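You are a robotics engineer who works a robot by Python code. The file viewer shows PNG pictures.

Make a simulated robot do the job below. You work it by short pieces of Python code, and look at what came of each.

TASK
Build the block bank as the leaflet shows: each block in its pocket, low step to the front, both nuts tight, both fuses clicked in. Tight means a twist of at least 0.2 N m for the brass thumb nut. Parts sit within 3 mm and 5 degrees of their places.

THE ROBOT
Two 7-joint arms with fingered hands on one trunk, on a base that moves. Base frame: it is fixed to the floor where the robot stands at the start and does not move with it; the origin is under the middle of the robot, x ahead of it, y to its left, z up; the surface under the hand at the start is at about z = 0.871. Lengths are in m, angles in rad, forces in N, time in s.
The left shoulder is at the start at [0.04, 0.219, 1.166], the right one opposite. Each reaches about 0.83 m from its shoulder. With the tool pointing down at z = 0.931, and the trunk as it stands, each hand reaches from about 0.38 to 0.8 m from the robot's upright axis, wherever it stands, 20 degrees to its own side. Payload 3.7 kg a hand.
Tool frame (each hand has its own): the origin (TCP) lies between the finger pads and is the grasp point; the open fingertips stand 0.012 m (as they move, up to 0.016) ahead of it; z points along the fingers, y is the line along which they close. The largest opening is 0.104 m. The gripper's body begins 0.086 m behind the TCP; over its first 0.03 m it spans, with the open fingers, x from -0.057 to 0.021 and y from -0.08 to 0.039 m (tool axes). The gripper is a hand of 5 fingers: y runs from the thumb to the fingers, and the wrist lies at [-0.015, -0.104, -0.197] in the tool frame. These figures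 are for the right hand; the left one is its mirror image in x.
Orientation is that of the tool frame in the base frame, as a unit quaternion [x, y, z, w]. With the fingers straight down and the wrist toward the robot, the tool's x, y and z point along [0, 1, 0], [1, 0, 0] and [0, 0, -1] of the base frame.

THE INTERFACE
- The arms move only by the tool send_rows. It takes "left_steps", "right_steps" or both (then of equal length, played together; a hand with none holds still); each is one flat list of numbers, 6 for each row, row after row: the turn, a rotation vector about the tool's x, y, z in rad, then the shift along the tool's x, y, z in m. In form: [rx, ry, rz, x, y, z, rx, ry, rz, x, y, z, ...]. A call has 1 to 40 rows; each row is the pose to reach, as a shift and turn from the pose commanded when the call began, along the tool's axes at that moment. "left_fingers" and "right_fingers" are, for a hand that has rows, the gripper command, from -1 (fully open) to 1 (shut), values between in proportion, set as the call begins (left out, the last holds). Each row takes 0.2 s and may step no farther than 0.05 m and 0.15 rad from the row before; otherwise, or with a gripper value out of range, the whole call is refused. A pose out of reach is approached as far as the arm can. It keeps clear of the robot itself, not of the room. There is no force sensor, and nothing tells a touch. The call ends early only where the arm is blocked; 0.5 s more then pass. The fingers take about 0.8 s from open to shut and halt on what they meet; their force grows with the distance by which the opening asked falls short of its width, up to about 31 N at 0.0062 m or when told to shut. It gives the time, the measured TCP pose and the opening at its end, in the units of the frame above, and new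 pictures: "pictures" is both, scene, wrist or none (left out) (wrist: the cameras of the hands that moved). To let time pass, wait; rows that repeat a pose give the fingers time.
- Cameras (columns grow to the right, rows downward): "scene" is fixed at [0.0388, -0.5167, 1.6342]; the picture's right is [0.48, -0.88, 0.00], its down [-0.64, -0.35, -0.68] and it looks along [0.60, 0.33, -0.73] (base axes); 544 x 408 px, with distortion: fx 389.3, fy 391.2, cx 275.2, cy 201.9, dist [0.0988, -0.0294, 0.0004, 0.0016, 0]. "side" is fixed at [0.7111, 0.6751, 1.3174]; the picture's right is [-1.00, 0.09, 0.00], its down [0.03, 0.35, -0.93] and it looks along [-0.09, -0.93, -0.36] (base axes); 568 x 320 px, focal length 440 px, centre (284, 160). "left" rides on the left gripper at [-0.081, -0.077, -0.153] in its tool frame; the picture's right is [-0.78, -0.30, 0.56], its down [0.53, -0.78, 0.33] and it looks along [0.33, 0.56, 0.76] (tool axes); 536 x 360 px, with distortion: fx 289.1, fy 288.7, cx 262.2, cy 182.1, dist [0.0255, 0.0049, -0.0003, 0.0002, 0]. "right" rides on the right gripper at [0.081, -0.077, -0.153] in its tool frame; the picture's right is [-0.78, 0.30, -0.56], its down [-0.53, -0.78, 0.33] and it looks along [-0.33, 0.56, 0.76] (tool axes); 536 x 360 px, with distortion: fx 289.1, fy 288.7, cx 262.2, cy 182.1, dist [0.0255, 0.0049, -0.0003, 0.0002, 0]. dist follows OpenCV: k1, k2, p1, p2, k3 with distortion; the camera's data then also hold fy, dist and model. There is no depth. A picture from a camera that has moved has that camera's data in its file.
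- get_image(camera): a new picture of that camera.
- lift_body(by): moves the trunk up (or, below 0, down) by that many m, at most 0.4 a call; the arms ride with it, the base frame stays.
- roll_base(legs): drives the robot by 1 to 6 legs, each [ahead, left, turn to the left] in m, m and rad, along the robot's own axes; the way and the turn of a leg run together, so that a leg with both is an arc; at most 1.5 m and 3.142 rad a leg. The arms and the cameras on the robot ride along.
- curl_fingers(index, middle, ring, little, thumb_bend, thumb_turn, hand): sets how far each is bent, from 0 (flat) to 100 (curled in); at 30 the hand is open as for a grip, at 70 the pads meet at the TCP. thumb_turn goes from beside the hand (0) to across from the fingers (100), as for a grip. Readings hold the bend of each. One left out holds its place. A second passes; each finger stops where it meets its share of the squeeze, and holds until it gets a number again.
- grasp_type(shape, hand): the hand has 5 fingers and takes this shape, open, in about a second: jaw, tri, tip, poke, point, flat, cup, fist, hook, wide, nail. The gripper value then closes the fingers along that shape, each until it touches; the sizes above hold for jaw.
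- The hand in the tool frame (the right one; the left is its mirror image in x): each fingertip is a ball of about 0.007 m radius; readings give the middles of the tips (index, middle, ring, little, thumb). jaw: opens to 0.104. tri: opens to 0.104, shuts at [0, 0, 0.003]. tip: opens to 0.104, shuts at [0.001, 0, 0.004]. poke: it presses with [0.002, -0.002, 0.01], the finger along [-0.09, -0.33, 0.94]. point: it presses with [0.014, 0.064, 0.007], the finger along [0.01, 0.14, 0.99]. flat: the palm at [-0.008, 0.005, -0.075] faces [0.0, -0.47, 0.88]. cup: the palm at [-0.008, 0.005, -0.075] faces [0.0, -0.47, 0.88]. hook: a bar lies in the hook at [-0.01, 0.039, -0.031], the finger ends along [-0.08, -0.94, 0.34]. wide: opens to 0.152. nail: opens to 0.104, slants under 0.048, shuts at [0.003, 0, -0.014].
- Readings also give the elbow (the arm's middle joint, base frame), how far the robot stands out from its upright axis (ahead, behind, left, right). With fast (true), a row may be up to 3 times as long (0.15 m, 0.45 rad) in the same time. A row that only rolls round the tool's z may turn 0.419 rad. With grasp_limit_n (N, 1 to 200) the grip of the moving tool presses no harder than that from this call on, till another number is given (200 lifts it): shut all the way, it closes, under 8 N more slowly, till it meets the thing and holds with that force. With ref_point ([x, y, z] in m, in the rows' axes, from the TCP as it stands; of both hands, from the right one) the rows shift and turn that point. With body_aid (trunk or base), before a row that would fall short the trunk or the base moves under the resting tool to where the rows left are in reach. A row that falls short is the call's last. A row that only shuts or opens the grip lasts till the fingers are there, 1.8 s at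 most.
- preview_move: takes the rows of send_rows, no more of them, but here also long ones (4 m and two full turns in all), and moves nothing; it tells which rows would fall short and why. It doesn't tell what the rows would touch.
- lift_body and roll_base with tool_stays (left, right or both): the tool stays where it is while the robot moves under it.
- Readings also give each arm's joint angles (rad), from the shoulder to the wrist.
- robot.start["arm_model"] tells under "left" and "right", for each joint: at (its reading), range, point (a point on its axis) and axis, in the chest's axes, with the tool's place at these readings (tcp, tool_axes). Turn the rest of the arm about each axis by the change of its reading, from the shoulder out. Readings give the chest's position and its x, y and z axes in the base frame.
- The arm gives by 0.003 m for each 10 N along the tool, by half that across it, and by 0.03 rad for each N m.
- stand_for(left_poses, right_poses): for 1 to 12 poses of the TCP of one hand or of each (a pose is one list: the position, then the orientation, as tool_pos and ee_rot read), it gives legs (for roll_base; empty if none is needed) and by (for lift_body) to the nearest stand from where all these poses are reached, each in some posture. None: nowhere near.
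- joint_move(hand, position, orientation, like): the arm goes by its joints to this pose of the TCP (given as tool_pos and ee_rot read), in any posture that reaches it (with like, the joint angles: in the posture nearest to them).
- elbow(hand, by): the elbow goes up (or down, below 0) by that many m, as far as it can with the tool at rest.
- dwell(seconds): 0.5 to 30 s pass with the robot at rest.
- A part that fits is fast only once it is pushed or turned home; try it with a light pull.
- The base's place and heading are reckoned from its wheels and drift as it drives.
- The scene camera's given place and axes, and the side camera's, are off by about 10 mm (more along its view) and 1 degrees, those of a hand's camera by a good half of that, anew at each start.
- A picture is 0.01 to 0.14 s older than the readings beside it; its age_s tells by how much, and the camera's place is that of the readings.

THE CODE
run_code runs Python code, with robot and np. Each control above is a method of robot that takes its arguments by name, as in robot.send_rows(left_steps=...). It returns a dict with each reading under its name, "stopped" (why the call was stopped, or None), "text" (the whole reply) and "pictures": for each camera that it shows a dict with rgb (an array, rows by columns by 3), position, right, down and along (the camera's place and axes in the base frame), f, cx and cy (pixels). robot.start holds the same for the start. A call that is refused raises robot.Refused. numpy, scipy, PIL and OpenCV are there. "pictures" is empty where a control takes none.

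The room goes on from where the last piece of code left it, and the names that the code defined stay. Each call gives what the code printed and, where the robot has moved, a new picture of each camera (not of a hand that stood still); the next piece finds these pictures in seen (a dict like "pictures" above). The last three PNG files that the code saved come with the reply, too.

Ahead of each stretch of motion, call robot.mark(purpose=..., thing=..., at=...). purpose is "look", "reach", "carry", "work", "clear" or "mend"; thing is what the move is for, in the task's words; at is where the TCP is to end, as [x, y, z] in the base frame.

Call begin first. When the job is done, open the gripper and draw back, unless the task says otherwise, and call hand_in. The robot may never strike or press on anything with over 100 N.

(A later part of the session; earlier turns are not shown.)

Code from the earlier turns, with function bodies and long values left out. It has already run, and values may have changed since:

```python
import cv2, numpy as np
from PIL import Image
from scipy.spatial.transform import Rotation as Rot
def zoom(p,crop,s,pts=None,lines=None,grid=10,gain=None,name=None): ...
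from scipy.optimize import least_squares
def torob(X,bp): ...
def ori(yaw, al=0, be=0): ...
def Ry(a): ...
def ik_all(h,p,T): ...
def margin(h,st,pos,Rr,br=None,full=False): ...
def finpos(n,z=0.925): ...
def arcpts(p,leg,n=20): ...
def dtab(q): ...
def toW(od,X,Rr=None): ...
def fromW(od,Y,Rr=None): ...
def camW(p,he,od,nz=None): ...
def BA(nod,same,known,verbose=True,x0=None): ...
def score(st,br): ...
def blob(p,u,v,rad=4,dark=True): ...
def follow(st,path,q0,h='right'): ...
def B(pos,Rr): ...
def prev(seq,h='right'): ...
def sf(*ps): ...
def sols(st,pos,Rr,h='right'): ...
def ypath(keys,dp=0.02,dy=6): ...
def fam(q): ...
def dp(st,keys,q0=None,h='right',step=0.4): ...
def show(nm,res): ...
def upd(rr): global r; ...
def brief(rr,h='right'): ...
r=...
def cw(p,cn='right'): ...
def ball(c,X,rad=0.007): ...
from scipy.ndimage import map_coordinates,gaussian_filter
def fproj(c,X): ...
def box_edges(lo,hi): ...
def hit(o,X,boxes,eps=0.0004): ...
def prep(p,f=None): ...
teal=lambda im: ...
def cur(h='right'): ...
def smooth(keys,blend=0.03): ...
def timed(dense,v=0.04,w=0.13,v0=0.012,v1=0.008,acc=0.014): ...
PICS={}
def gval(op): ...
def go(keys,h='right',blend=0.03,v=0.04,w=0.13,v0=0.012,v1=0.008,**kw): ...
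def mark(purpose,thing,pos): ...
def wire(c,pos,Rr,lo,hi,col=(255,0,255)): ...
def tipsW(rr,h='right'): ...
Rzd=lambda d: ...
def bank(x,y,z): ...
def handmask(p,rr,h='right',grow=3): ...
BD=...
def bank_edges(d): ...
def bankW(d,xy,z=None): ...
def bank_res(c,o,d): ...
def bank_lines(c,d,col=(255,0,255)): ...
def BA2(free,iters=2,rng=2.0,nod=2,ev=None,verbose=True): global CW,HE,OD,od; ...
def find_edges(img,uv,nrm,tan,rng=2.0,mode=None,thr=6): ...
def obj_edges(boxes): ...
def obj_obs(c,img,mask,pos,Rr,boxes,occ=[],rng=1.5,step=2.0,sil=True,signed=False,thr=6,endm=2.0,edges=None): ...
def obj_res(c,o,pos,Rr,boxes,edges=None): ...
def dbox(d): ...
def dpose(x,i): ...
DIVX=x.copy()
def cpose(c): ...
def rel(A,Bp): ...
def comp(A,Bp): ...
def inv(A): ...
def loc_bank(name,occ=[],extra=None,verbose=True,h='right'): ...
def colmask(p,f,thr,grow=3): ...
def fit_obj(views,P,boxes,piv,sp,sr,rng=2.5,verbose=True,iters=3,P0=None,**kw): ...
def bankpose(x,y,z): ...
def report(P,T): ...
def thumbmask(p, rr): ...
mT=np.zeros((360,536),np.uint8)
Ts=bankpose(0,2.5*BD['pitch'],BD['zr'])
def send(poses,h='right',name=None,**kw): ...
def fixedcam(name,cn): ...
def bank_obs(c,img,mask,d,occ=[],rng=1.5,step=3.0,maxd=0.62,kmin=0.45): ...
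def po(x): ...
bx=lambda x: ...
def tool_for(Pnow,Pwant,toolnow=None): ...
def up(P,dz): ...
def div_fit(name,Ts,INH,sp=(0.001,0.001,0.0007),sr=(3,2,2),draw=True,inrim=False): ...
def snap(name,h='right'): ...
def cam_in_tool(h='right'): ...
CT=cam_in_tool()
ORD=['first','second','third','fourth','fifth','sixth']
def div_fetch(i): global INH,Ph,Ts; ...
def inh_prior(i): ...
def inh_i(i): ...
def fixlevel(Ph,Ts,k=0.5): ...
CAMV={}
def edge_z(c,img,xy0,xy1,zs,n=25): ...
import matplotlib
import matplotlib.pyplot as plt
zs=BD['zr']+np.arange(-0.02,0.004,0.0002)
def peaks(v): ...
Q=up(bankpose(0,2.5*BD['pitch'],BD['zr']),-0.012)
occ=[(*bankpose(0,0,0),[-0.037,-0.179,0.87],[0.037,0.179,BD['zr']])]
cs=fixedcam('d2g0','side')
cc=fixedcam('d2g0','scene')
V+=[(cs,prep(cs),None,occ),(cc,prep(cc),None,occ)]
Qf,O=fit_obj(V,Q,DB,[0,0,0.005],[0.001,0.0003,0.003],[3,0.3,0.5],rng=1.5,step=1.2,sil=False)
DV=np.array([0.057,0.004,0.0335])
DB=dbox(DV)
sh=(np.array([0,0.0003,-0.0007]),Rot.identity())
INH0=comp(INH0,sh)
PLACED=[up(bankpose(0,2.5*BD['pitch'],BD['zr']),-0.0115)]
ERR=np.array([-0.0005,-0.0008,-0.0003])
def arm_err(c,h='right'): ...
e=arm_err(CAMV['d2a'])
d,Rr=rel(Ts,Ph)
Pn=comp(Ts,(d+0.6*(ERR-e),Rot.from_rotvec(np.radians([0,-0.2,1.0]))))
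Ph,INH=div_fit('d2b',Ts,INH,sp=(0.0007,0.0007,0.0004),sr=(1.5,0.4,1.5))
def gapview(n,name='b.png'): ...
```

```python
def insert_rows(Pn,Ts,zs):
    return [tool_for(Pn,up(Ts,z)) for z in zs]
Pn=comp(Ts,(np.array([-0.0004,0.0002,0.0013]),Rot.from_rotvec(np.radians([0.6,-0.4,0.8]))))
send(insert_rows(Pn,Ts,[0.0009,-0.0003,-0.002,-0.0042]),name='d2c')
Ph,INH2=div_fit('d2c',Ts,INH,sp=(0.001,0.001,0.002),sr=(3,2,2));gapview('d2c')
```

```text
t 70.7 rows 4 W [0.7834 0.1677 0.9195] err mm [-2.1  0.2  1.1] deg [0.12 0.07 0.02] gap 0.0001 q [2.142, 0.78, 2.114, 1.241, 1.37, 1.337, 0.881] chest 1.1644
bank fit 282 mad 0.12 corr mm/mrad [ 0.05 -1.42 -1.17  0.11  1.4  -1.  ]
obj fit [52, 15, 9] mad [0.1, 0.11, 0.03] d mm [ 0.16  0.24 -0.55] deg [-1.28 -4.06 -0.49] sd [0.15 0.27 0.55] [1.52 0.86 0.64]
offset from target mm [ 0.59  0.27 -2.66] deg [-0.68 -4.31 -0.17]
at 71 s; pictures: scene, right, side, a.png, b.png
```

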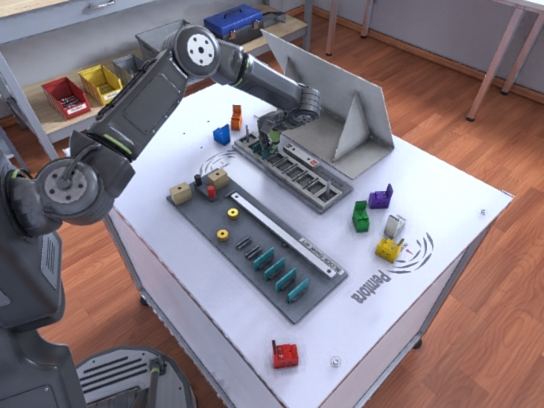

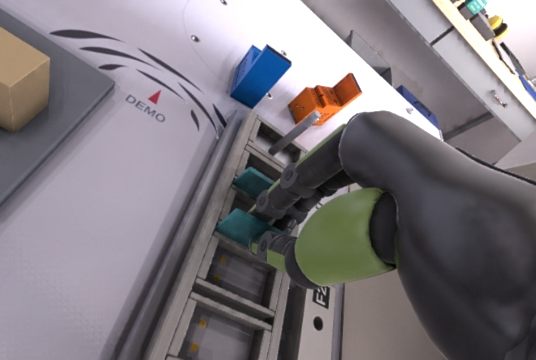

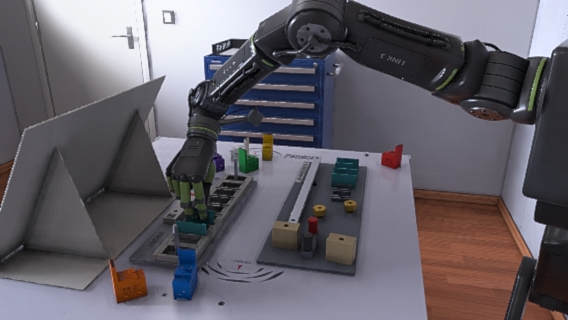

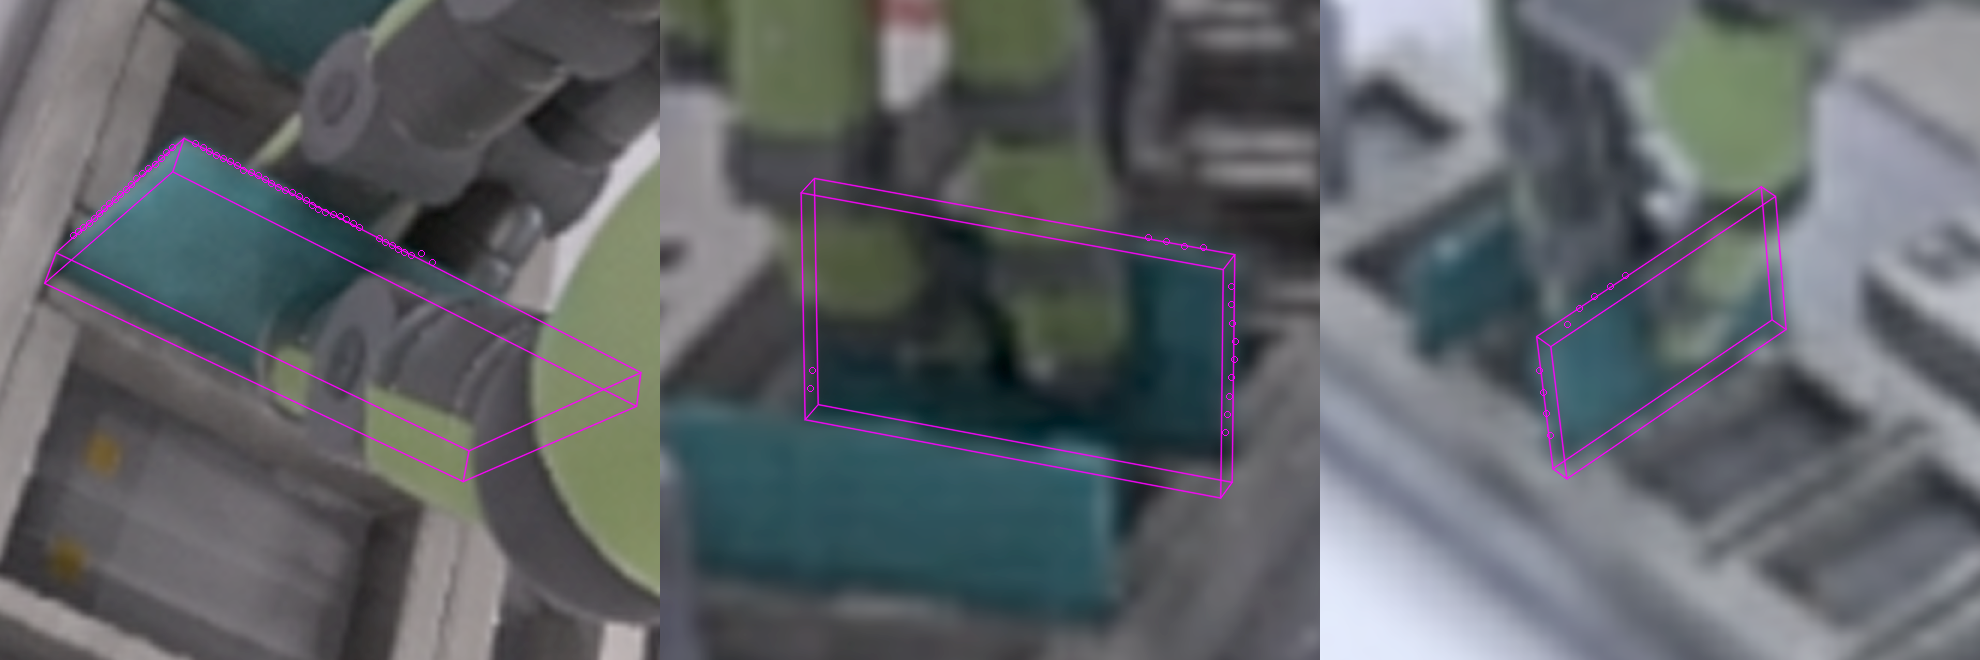

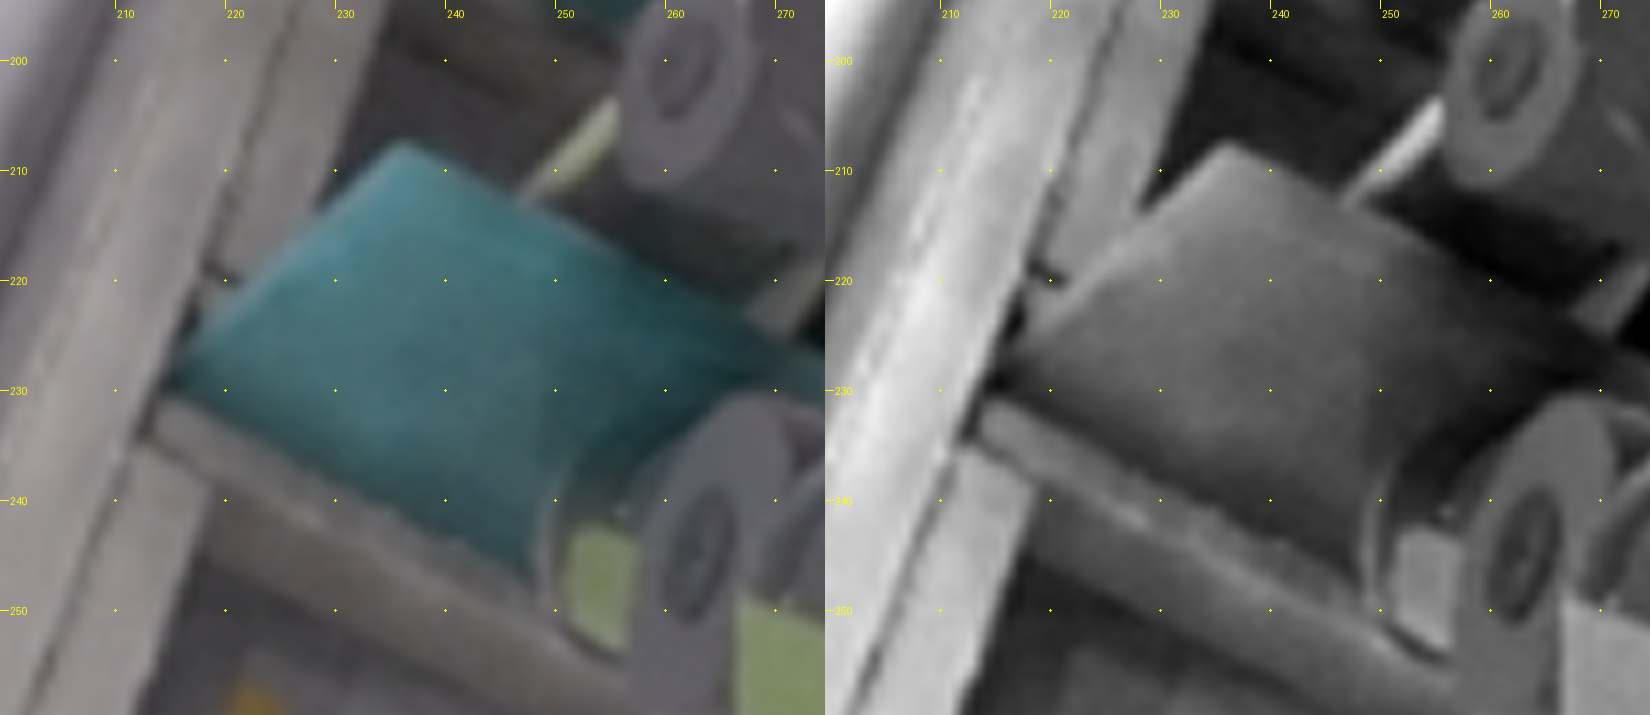

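```python
def at(Ts,x,y,z,rx=0,ry=0,rz=0): return comp(Ts,(np.array([x,y,z])/1000,Rot.from_rotvec(np.radians([rx,ry,rz]))))
Pn=at(Ts,0.59,0.15,-2.66,0,-4.2,0)
mark('work','second divider',cur()[0]-[0,0,0.008])
send([tool_for(Pn,w_) for w_ in[at(Ts,-0.5,0,-2.5,0,-4.2),at(Ts,-0.7,0,-3.4,0,-3),at(Ts,-0.7,0,-4.8,0,-1.2),at(Ts,-0.5,0,-6.5,0,0)]],name='d2d')
Ph,INH2=div_fit('d2d',Ts,INH2,sp=(0.001,0.001,0.002),sr=(3,3,2))
```

```text
t 72.0 rows 4 W [0.7854 0.1667 0.9158] err mm [-1.  -0.6  1.1] deg [ 0.08 -0.21  0.24] gap 0.0001 q [2.089, 0.819, 2.145, 1.138, 1.333, 1.395, 0.981] chest 1.1649
bank fit 290 mad 0.12 corr mm/mrad [-0.23 -1.09 -0.01 -1.12  0.24 -0.11]
obj fit [58, 19, 10] mad [0.17, 0.25, 0.23] d mm [-1.51 -0.28  0.92] deg [-2.84 -6.98  0.15] sd [0.13 0.34 0.54] [2.1  0.79 0.55]
offset from target mm [ 0.32 -1.31 -4.4 ] deg [-3.48 -7.34  0.42]
at 72 s; pictures: scene, right, side, a.png
```

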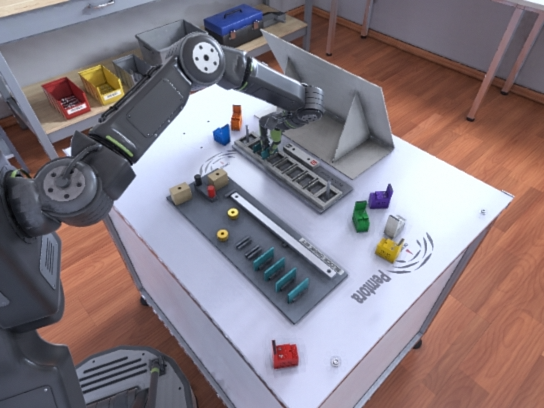

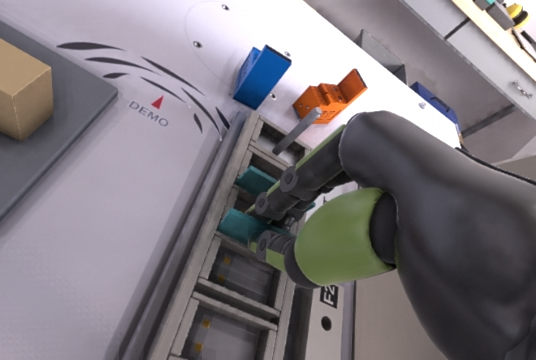

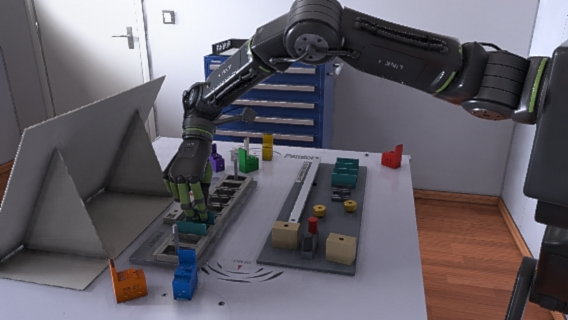

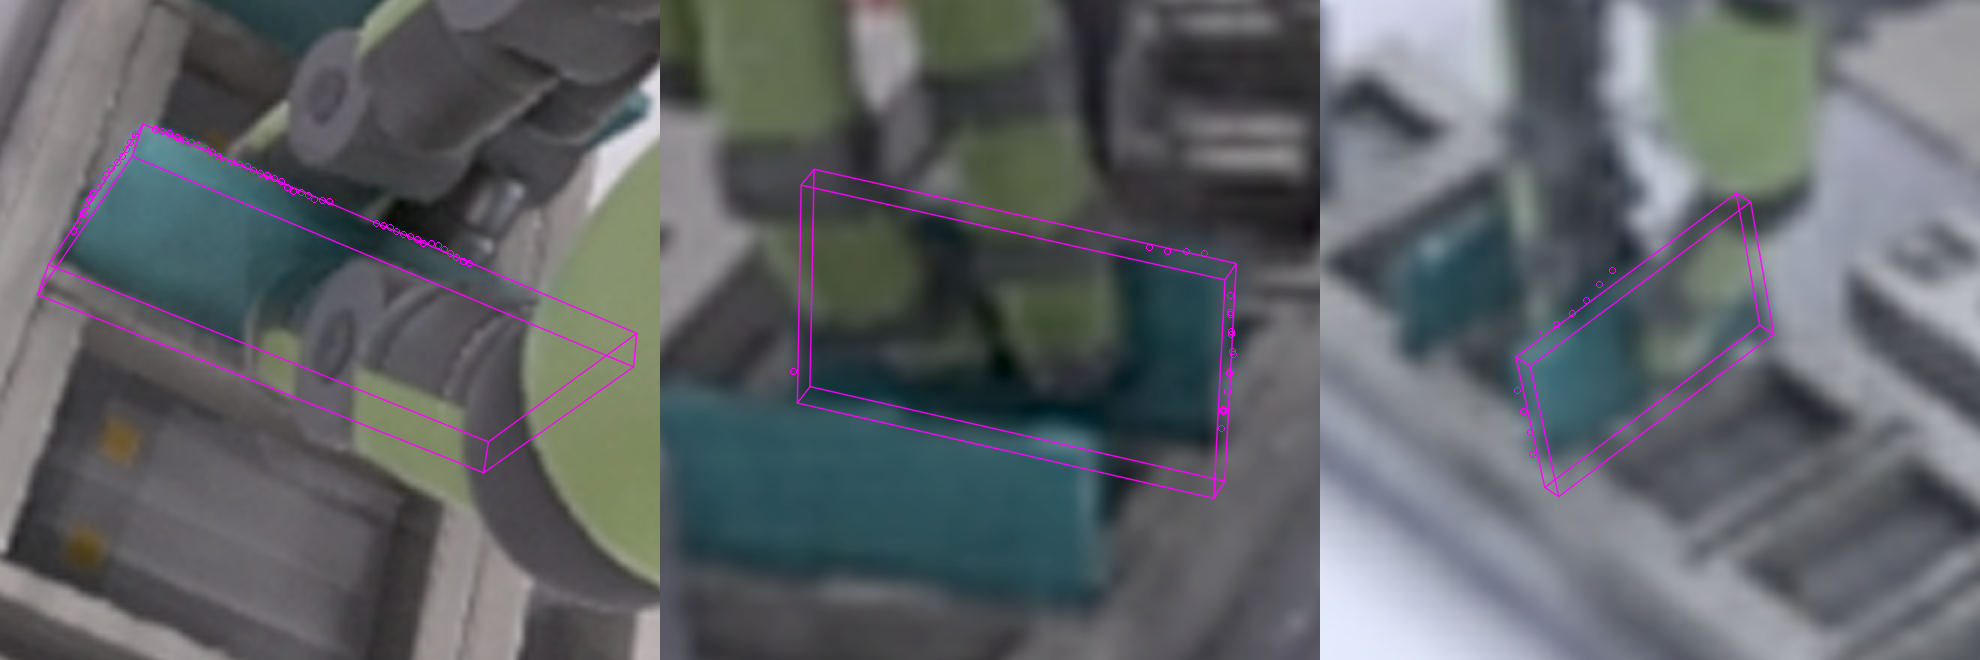

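```python
c=loc_bank('d2d',extra=colmask(PICS['d2d']['right'],teal,25));print(arm_err(c),r['right_fingertips'])
zoom(c,(195,185,320,285),11,name='a.png',gain=0.7,lines=bank_lines(c,BD,(255,255,0)))
ims=[]
for n in('d2b','d2c','d2d'):
    cc=fixedcam(n,'scene');ims.append(np.array(zoom(cc,(252,130,286,164),16,gain=0.8,lines=[(*fproj(cc,bankW(BD,e[:2])),(255,255,0)) for e in bank_edges(BD)[52:56]],grid=0)))
i2=[]
for n in('d2b','d2c','d2d'):
    cc=fixedcam(n,'side');i2.append(np.array(zoom(cc,(178,200,218,240),13.6,gain=0.6,lines=[(*fproj(cc,bankW(BD,e[:2])),(255,255,0)) for e in bank_edges(BD)[52:56]],grid=0)))
Image.fromarray(np.vstack([np.hstack(ims),np.hstack(i2)])).save('b.png')
```

```text
bank fit 290 mad 0.12 corr mm/mrad [-0.23 -1.09 -0.01 -1.12  0.24 -0.11]
[-0.0021 -0.0004  0.0024] [[0.01, 0.005, 0.0046], [-0.0076, 0.0045, 0.0031], [-0.026, -0.0048, -0.0657], [-0.0375, -0.0048, -0.07], [0.0007, -0.0089, 0.003]]
at 72 s; pictures: a.png, b.png
```

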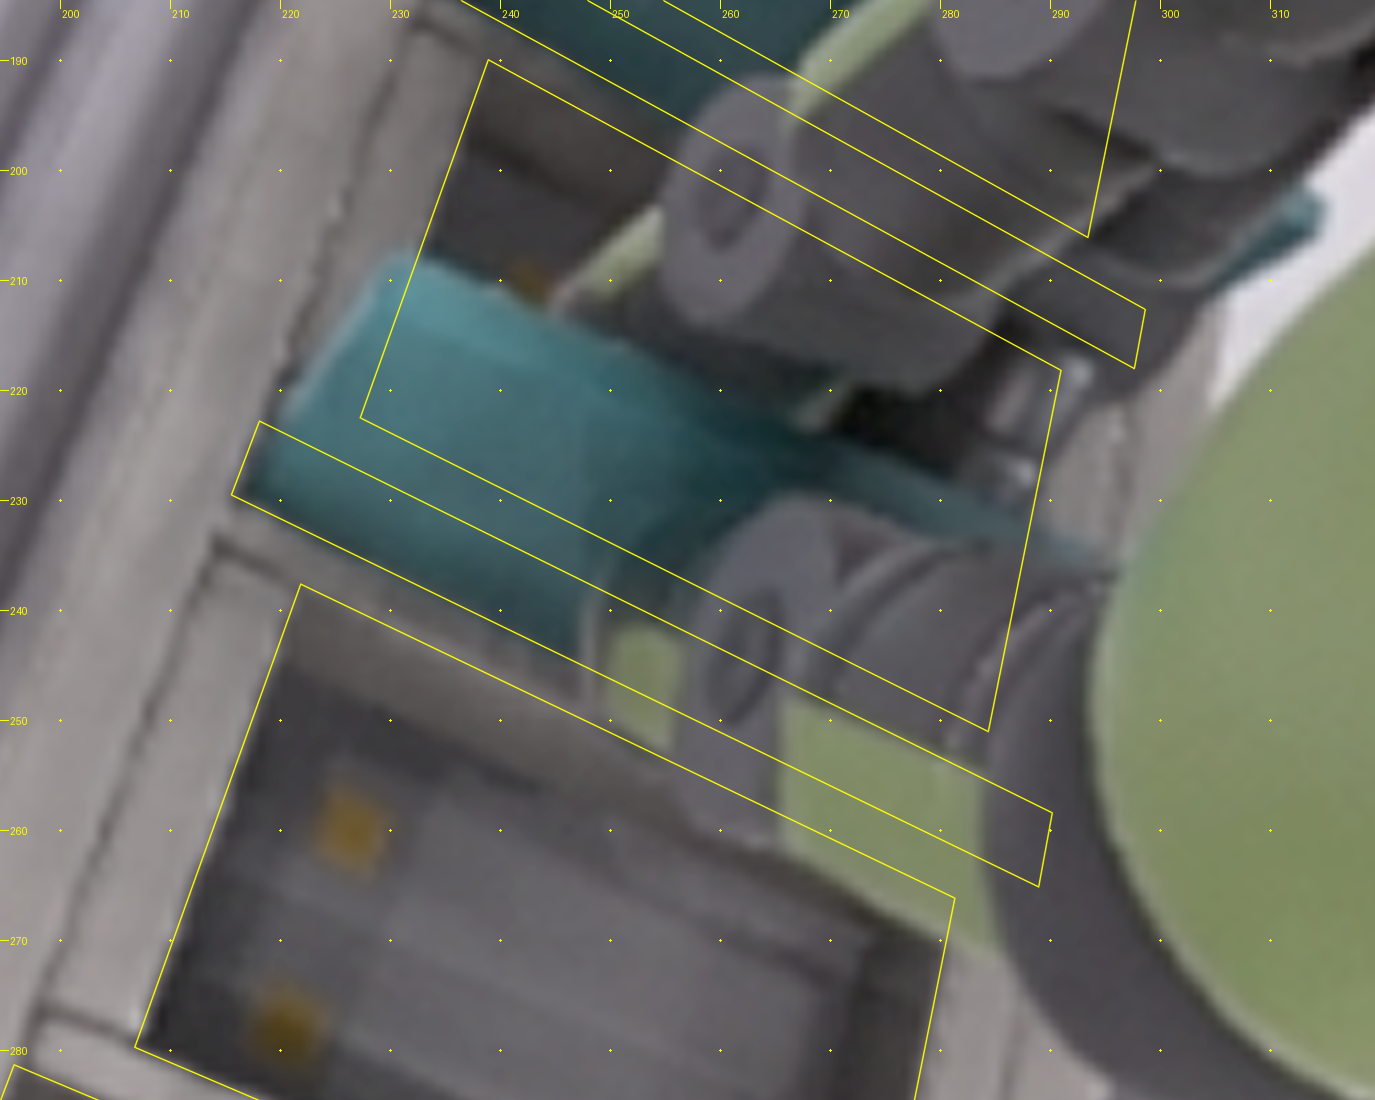

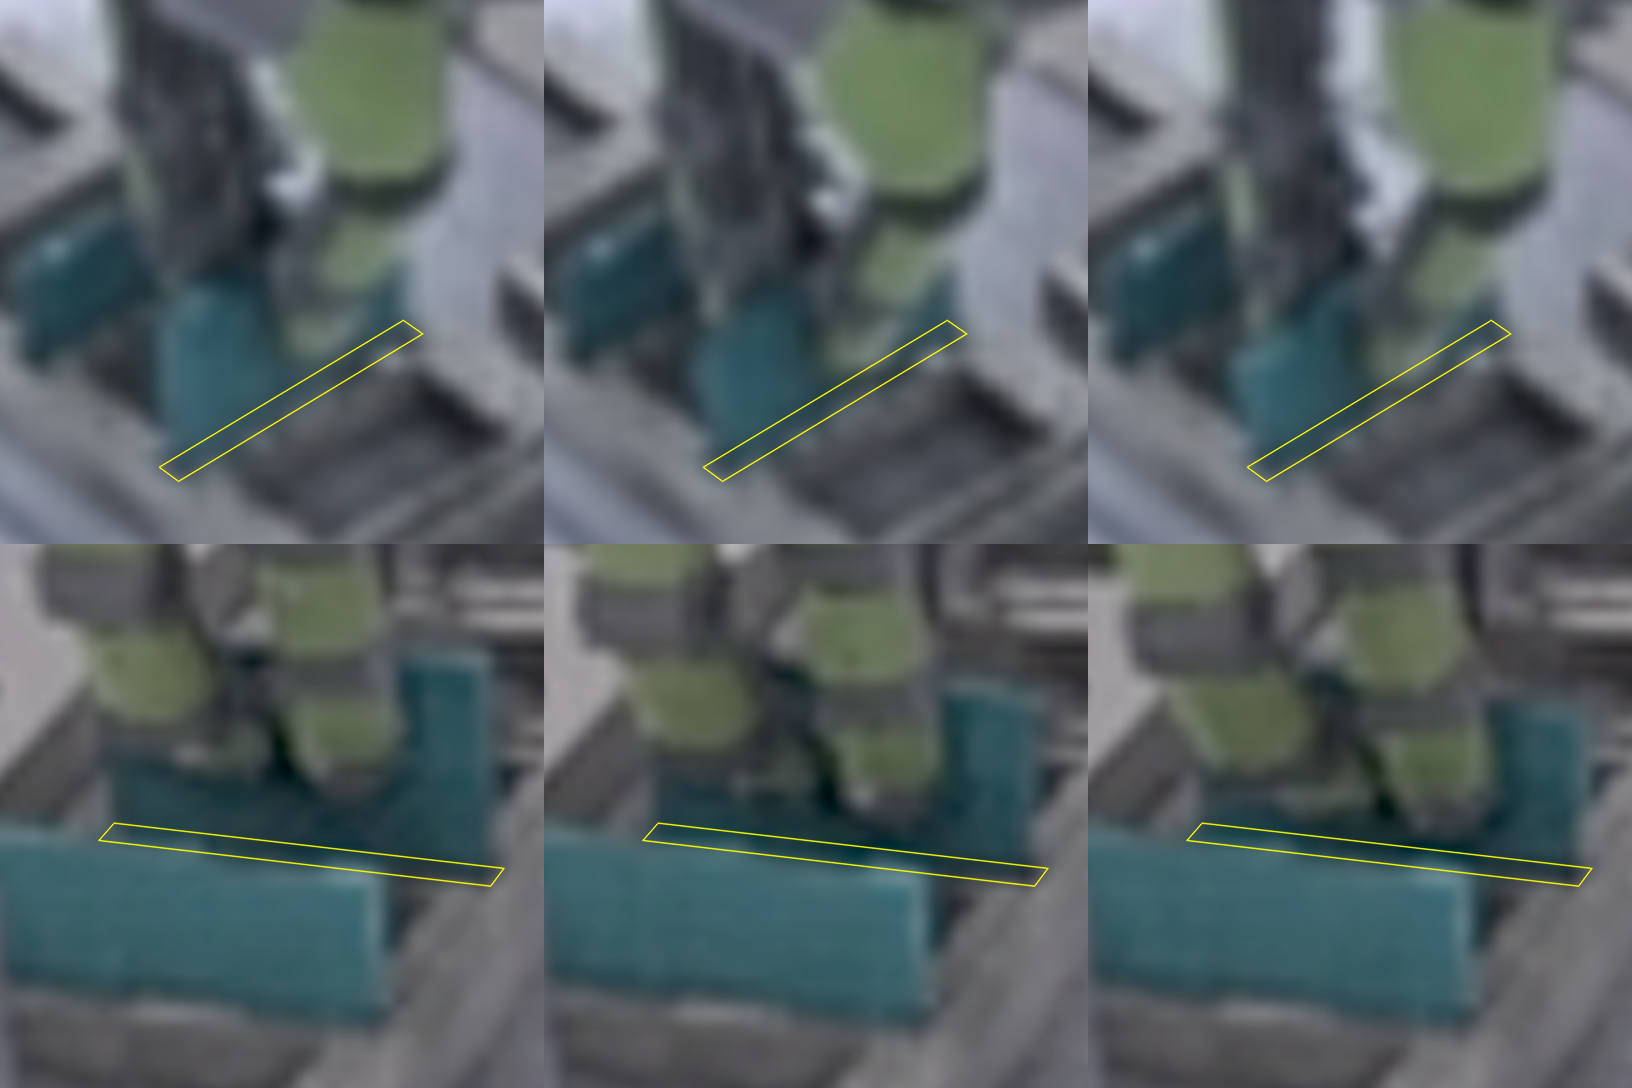

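```python
def div_cfit(name,P,cons,rgb=False):
    p=PICS[name]['right'];c=loc_bank(name,extra=colmask(p,teal,25),verbose=False);cs=fixedcam(name,'side')
    occ=[(*bankpose(0,0,0),[-0.037,-0.179,0.87],[0.037,0.179,BD['zr']])]+[(*Q,*DB[0]) for Q in PLACED]
    mS=np.ones((320,568),np.uint8);u=int(fproj(cs,P[0][None]+P[1].apply([-0.017,0,0.03]))[0,0]);mS[:,u:]=0
    V=[(c,prep(p,None if rgb else teal),mT,occ),(cs,prep(cs,None if rgb else teal),mS,occ)]
    po=lambda x:comp(P,(x[:3],Rot.from_rotvec(x[3:])));x=np.zeros(6)
    for it in range(3):
        O=[obj_obs(cm,img,m,*po(x),DB,oc,rng=1.5,signed=not rgb,thr=4,step=1.2,endm=1.5) for cm,img,m,oc in V]
        s=least_squares(lambda x:np.concatenate([obj_res(v[0],o,*po(x),DB)/w for v,o,w in zip(V,O,(0.5,0.7))]+[cons(rel(Ts,po(x))),x/[0.003,0.003,0.003,0.1,0.1,0.1]]),x,x_scale=0.001);x=s.x
    Q=rel(Ts,po(x));report(po(x),Ts);print('  corners near/far bottom',np.round((Q[0]+Q[1].apply([[-0.0285,0,0],[0.0285,0,0]]))*1000,2).tolist(),'sd',np.round(np.sqrt(np.diag(np.linalg.inv(s.jac.T@s.jac)))*1000,2),'cost',round(s.cost,1))
    return po(x)
cons=lambda Q:np.array([(Q[0]+Q[1].apply([-0.0285,0,0.004]))[1]/0.0004,(Q[0]+Q[1].apply([0.0285,0,0]))[2]/0.0003])
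for rgb in(False,True):
    Pd=div_cfit('d2d',at(Ts,0.3,0,-3.8,0,-7.3,0.4),cons,rgb)
    Pc=div_cfit('d2c',at(Ts,0.6,0,-2.3,0,-4.3,0.4),cons,rgb)
```

```text
offset from target mm [ 0.57 -0.11 -3.98] deg [-0.82 -8.01  0.14]
  corners near/far bottom [[-27.65, -0.21, -7.95], [28.79, -0.01, -0.01]] sd [ 0.19  0.45  0.28 15.11  7.05  6.26] cost 9.0
offset from target mm [ 0.59  0.26 -2.34] deg [-0.63 -4.6   0.15]
  corners near/far bottom [[-27.82, 0.18, -4.62], [28.99, 0.35, -0.06]] sd [ 0.21  0.4   0.26 12.43  6.67  7.48] cost 5.9
offset from target mm [-0.58  0.73 -3.09] deg [ 1.9  -6.09  0.78]
  corners near/far bottom [[-28.92, 0.39, -6.12], [27.75, 1.06, -0.06]] sd [ 0.18  0.42  0.28 13.73  7.01  5.95] cost 22.4
offset from target mm [-0.2  -0.05 -1.83] deg [-0.57 -3.61  0.14]
  corners near/far bottom [[-28.64, -0.13, -3.62], [28.25, 0.03, -0.03]] sd [ 0.21  0.4   0.25 11.96  6.4   7.72] cost 18.5
at 72 s; pictures: none, as the robot has not moved
```

```python
e=arm_err(c);Pm=at(Ts,0.2,0.2,-3.7,0,-7.4,0.4);Pn=(Pm[0]+ERR-e,Pm[1])
mark('mend','second divider',cur()[0]-[0,0,0.003])
send([tool_for(Pn,w_) for w_ in[at(Ts,0.0,0.1,-2.6,0,-7,0.3),at(Ts,-0.7,0,-1.3,0,-5.3,0),at(Ts,-1.0,-0.1,-0.8,0,-4,-0.2)]],name='d2e')
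c=loc_bank('d2e',extra=colmask(PICS['d2e']['right'],teal,25));print(arm_err(c),r['right_fingertips'])
Ph,INH2=div_fit('d2e',Ts,rel(cpose(CAMV.setdefault('d2d',loc_bank('d2d'))),Pm),sp=(0.001,0.0005,0.0007),sr=(1.5,2,1));gapview('d2e')
```

```text
t 73.6 rows 3 W [0.7858 0.1673 0.9202] err mm [ 0.7 -0.2 -0.3] deg [0.01 0.12 0.12] gap 0.0001 q [2.068, 0.84, 2.152, 1.072, 1.312, 1.445, 1.073] chest 1.1657
bank fit 284 mad 0.11 corr mm/mrad [-0.52 -1.51 -0.07 -0.93  0.39  0.51]
[ 0.0008  0.0002 -0.0003] [[0.01, 0.005, 0.0046], [-0.0073, 0.0061, 0.0037], [-0.026, -0.0048, -0.0657], [-0.0375, -0.0048, -0.07], [-0.0006, -0.009, 0.0032]]
bank fit 300 mad 0.13 corr mm/mrad [-0.23 -1.06  0.01 -1.22  0.32 -0.21]
bank fit 284 mad 0.11 corr mm/mrad [-0.52 -1.51 -0.07 -0.93  0.39  0.51]
obj fit [60, 16, 10] mad [0.2, 0.22, 0.18] d mm [ 0.69  0.02 -0.4 ] deg [-0.94  2.28  0.33] sd [0.11 0.24 0.45] [1.15 0.6  0.46]
offset from target mm [-0.04  0.51 -1.21] deg [-1.02 -1.4  -0.13]
at 74 s; pictures: scene, right, side, a.png, b.png
```

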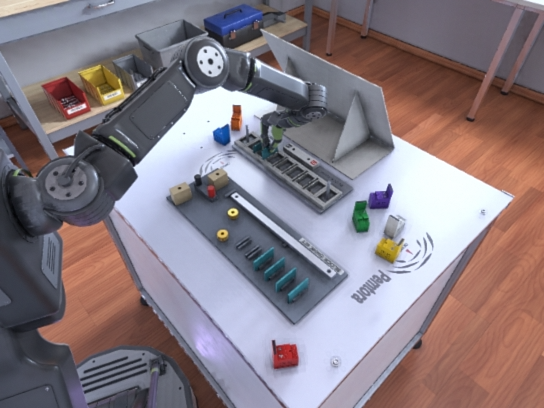

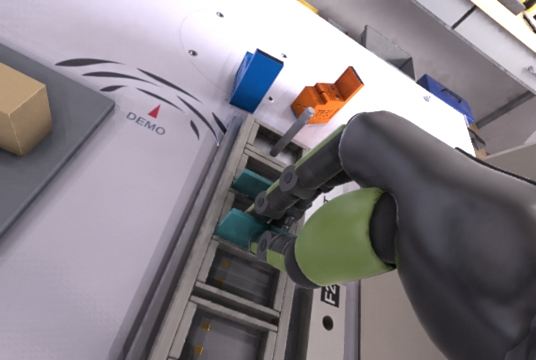

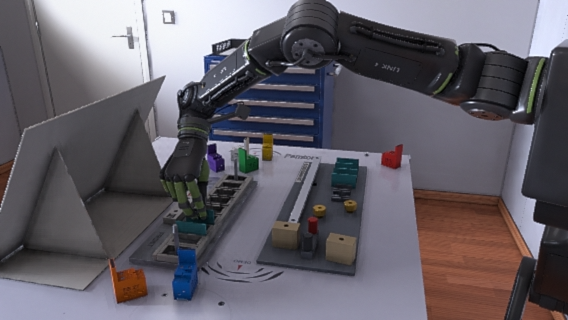

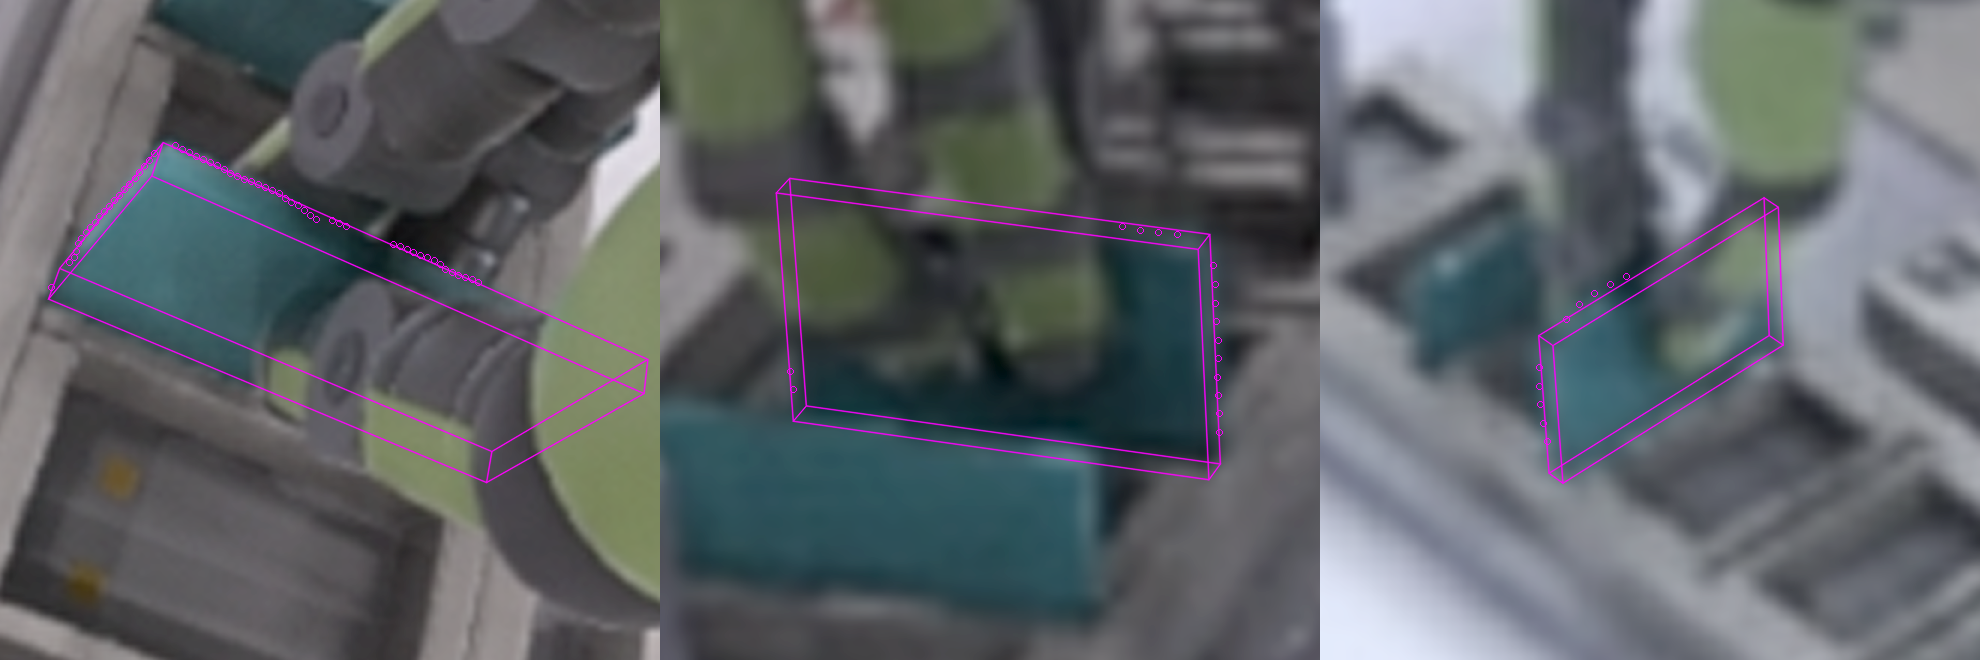

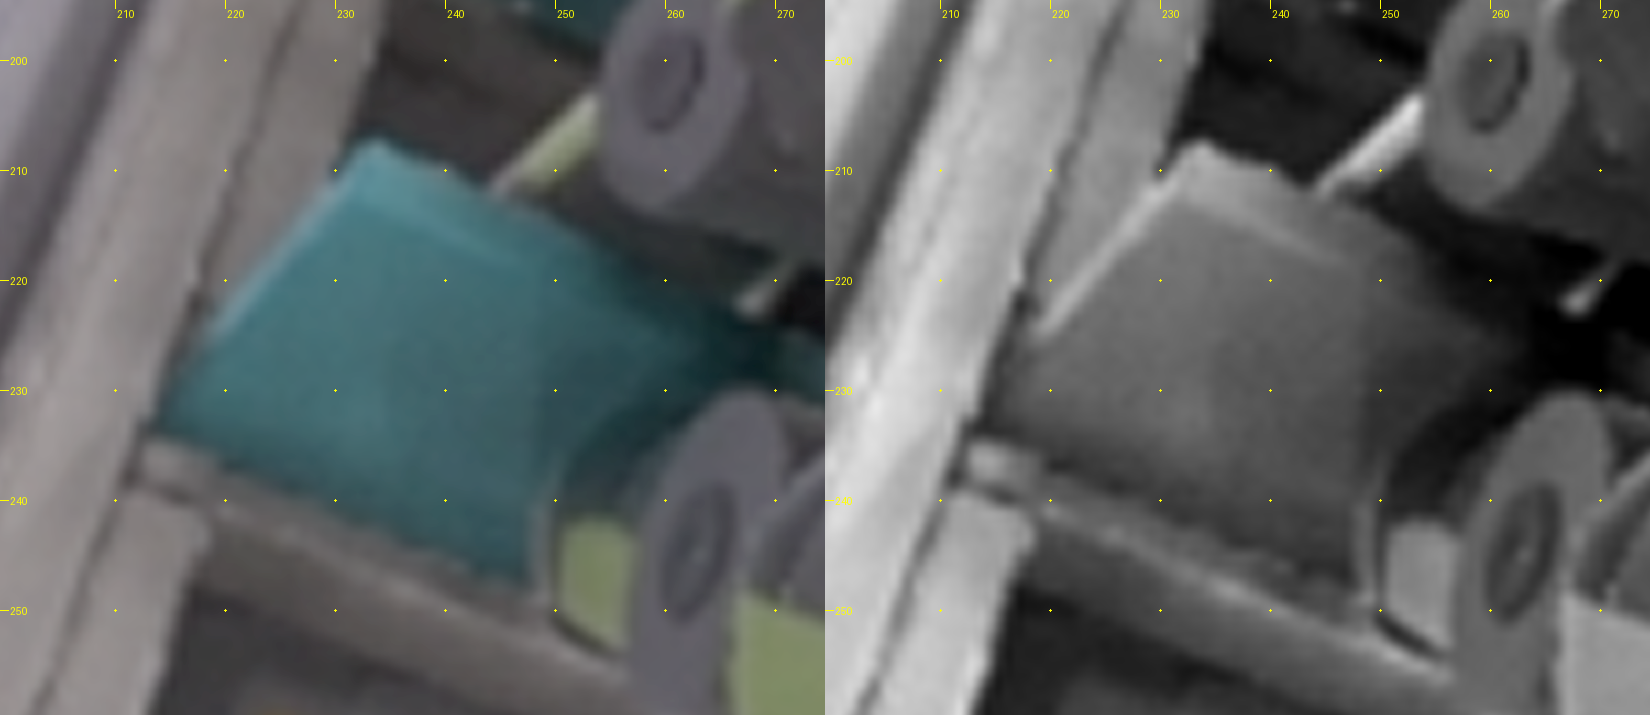

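```python
p0,R0_=cur();mark('carry','second divider',p0-[0,0,0.009])
send([(p0+[0,0,-0.0015],R0_),(p0+[0.0002,0.0001,-0.003],R0_),(p0+[0.0005,0.0003,-0.005],R0_)],name='d2f')
c=loc_bank('d2f',extra=colmask(PICS['d2f']['right'],teal,25));print(arm_err(c),r['right_fingertips'])
Ph,INH3=div_fit('d2f',Ts,INH2,sp=(0.001,0.0005,0.001),sr=(1.5,3,1))
```

```text
t 74.7 rows 3 W [0.7856 0.1692 0.9143] err mm [-0.1  1.4 -1.2] deg [0.13 0.13 0.22] gap 0.0001 q [2.054, 0.846, 2.166, 1.066, 1.314, 1.44, 1.068] chest 1.1657
bank fit 302 mad 0.12 corr mm/mrad [-1.32 -0.56  0.59 -0.37  0.31  0.24]
[ 0.0003 -0.0003 -0.0003] [[0.01, 0.005, 0.0046], [-0.0073, 0.0061, 0.0037], [-0.026, -0.0048, -0.0657], [-0.0375, -0.0048, -0.07], [-0.0006, -0.009, 0.0032]]
bank fit 302 mad 0.12 corr mm/mrad [-1.32 -0.56  0.59 -0.37  0.31  0.24]
obj fit [57, 13, 11] mad [0.13, 0.21, 0.12] d mm [0.02 0.15 0.06] deg [0.11 0.16 0.18] sd [0.11 0.25 0.42] [1.16 0.65 0.47]
offset from target mm [-0.02  0.58 -6.14] deg [-0.79 -1.31  0.05]
at 75 s; pictures: scene, right, side, a.png
```

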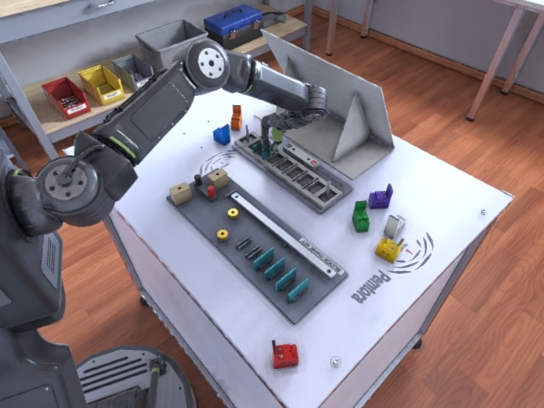

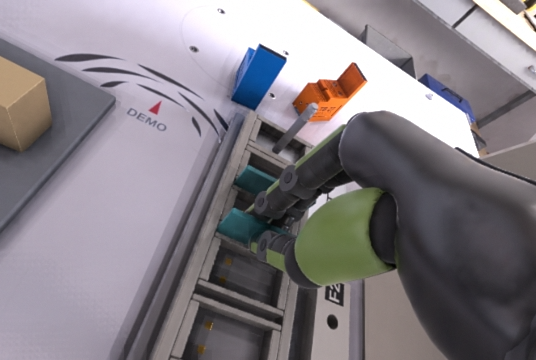

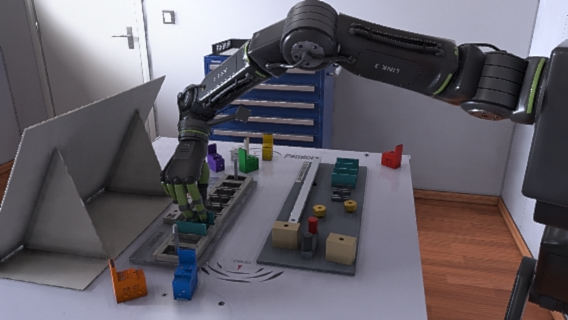

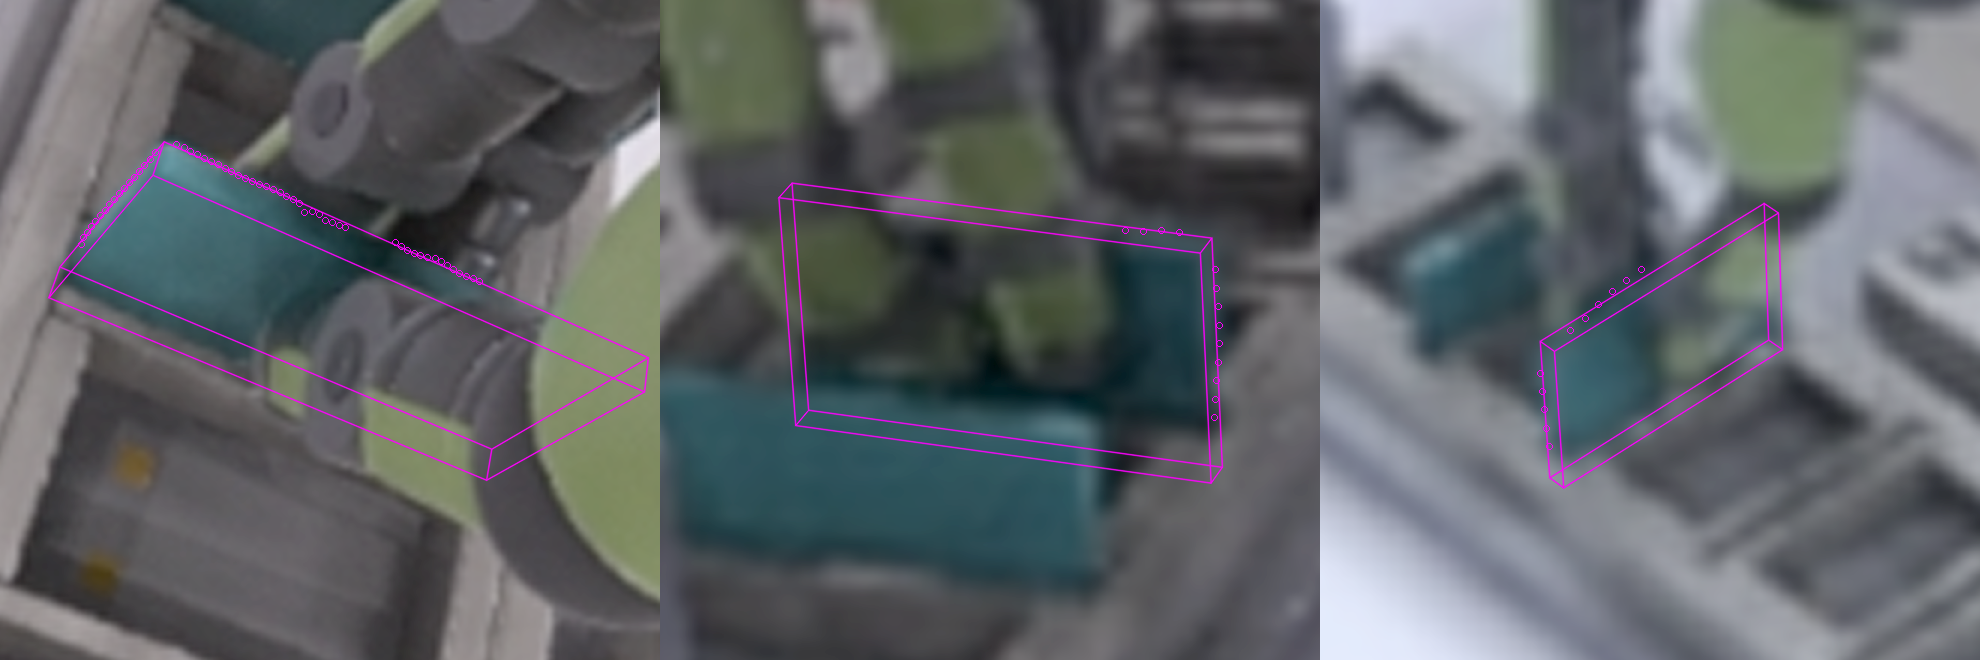

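```python
def div_finish(i,depth_left):
    p0,R0_=cur();nm=ORD[i]+' divider'
    if depth_left>0:send([(p0+[0,0,-depth_left*0.6],R0_),(p0+[0,0,-depth_left],R0_)])
    p0,R0_=cur();mark('clear',nm,p0+[0,0,0.035])
    send([(p0,R0_)],fing=gval(0.015));PLACED.append(up(bankpose(0,(2.5-i)*BD['pitch'],BD['zr']),-0.0115))
lum=lambda im:im@np.array([0.299,0.587,0.114])
def div_fit2(name,Ts,INH,sp=(0.001,0.001,0.0005),sr=(3,0.4,2),draw=True):
    p=PICS[name]['right'];c=loc_bank(name,extra=colmask(p,teal,25));CAMV[name]=c
    P=comp(cpose(c),INH);occ=[(*bankpose(0,0,0),[-0.037,-0.179,0.87],[0.037,0.179,BD['zr']])]
    P1,O=fit_obj([(c,prep(p,teal),mT,occ)],P,DB,[0,0,0.022],sp,sr,rng=3.0,signed=True,thr=4,step=1.2,endm=1.5,verbose=False);report(P1,Ts)
    Ph,O=fit_obj([(c,prep(p,lum),mT,occ),(c,prep(p,teal),mT,occ)],P,DB,[0,0,0.022],sp,sr,rng=1.0,signed=True,thr=7,step=1.2,endm=1.5,P0=P1,iters=1)
    Pl,O=fit_obj([(c,prep(p,lum),mT,occ)],P,DB,[0,0,0.022],sp,sr,rng=1.0,signed=True,thr=7,step=1.0,endm=1.5,P0=P1,iters=2,verbose=False)
    report(Ph,Ts);report(Pl,Ts);print('arm err',np.round(arm_err(c)*1000,2))
    if draw:
        cs=fixedcam(name,'side');u,v=fproj(cs,np.array([Ph[0]+[0,0,0.015]]))[0].astype(int)
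        g=np.repeat(np.clip(lum(p['rgb'])*2-30,0,255).astype(np.uint8)[...,None],3,2)
        Image.fromarray(np.hstack([np.array(zoom(p,(203,198,263,258),11,gain=0.7,lines=wire(c,*Pl,*DB[0]),pts=O[0]['q'],grid=0)),np.array(zoom(g,(203,198,263,258),11)),np.array(zoom(cs,(u-22,v-22,u+22,v+22),15,lines=wire(cs,*Pl,*DB[0]),gain=0.6,grid=0))])).save('a.png')
    return Pl,rel(cpose(c),Pl)
def div_fetch(i,hover=0.005):
    global Ts,Ph,INH
    P=dpose(DIVX,i);g=P[0]+P[1].apply([0,0,0.025]);g=np.array([g[0]+0.0008,g[1]-0.0002,0.9068]);Rg=ori(89.5)
    nm=ORD[i]+' divider';p0,R0_=cur()
    mark('reach',nm,g)
    keys=([(p0+[0,0,0.947-p0[2]],R0_)] if p0[2]<0.94 else [])+[(g+[0,0,0.045],Rg),(g,Rg)]
    go(keys,blend=0.018,v0=0.012,fing=gval(0.015),name='d%dg0'%(i+1))
    send([cur()],fing=1,limit=20,name='d%dg1'%(i+1));print(r['right_fingertips'])
    Ts=bankpose(0,(2.5-i)*BD['pitch'],BD['zr']);Ii=inh_i(i)
    T=comp(up(Ts,hover),inv(comp(CT,Ii)));T=(T[0]-ERR,T[1])
    mark('carry',nm,T[0]-[0,0,0.016])
    go([(g+[0,0,0.043],Rg),(np.r_[T[0][:2],0.955],T[1]),T],blend=0.02,v0=0.008,v1=0.006,name='d%ds'%(i+1))
    Ph,INH=div_fit2('d%ds'%(i+1),Ts,Ii)
d0=inh_prior(0)
div_finish(1,0.0045)
div_fetch(2)
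```

```text
grasp vs first: mm [-2.08  0.63 -0.35] deg [ 4.42  0.14 -1.7 ]
t 75.6 rows 2 W [0.7853 0.1678 0.9103] err mm [-0.3  0.1 -0.7] deg [0.11 0.24 0.23] gap 0.0001 q [2.042, 0.853, 2.178, 1.059, 1.316, 1.436, 1.066] chest 1.1657
t 76.9 rows 1 W [0.7854 0.168  0.91  ] err mm [-0.2  0.2 -1. ] deg [0.01 0.12 0.12] gap 0.0157 q [2.04, 0.853, 2.178, 1.058, 1.316, 1.436, 1.066] chest 1.1657
t 80.2 rows 14 W [ 0.5338 -0.0846  0.9084] err mm [0.9 1.6 1.6] deg [-0.02  0.11 -0.36] gap 0.0158 q [2.531, 0.998, 1.33, 1.939, 1.176, 1.496, -0.122] chest 1.1638
t 82.0 rows 1 W [ 0.5343 -0.0855  0.9067] err mm [ 1.5  0.7 -0.1] deg [ 0.    0.   -0.11] gap 0.0011 q [2.529, 1.0, 1.333, 1.936, 1.175, 1.494, -0.119] chest 1.1638
[[0.0087, 0.0055, 0.0029], [-0.0128, 0.0043, 0.0029], [-0.0246, -0.0058, -0.0639], [-0.036, -0.0065, -0.0688], [-0.0014, -0.0082, 0.0015]]
grasp vs first: mm [-5.78  0.68 -1.04] deg [ 4.46  0.16 -1.17]
t 85.8 rows 13 W [0.7903 0.1273 0.9246] err mm [-0.2  1.3 -2.5] deg [-0.02  0.08  0.09] gap 0.0013 q [2.201, 0.862, 2.051, 1.196, 1.316, 1.382, 0.841] chest 1.1647
bank fit 474 mad 0.14 corr mm/mrad [ 0.19 -0.99  0.23  0.98  0.97 -0.1 ]
offset from target mm [ 2.59 -0.39  3.85] deg [-0.04 -0.5  -5.85]
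obj fit [74, 81] mad [0.14, 0.14] d mm [ 1.67 -1.43 -0.13] deg [-0.32 -0.67 -5.99] sd [0.19 0.34 0.52] [0.22 0.35 0.35]
offset from target mm [ 2.55 -0.46  3.86] deg [-0.37 -0.63 -5.97]
offset from target mm [ 2.31 -0.52  3.88] deg [-0.62 -0.32 -5.79]
arm err [ 0.16  0.33 -1.31]
at 86 s; pictures: scene, right, side, a.png
```

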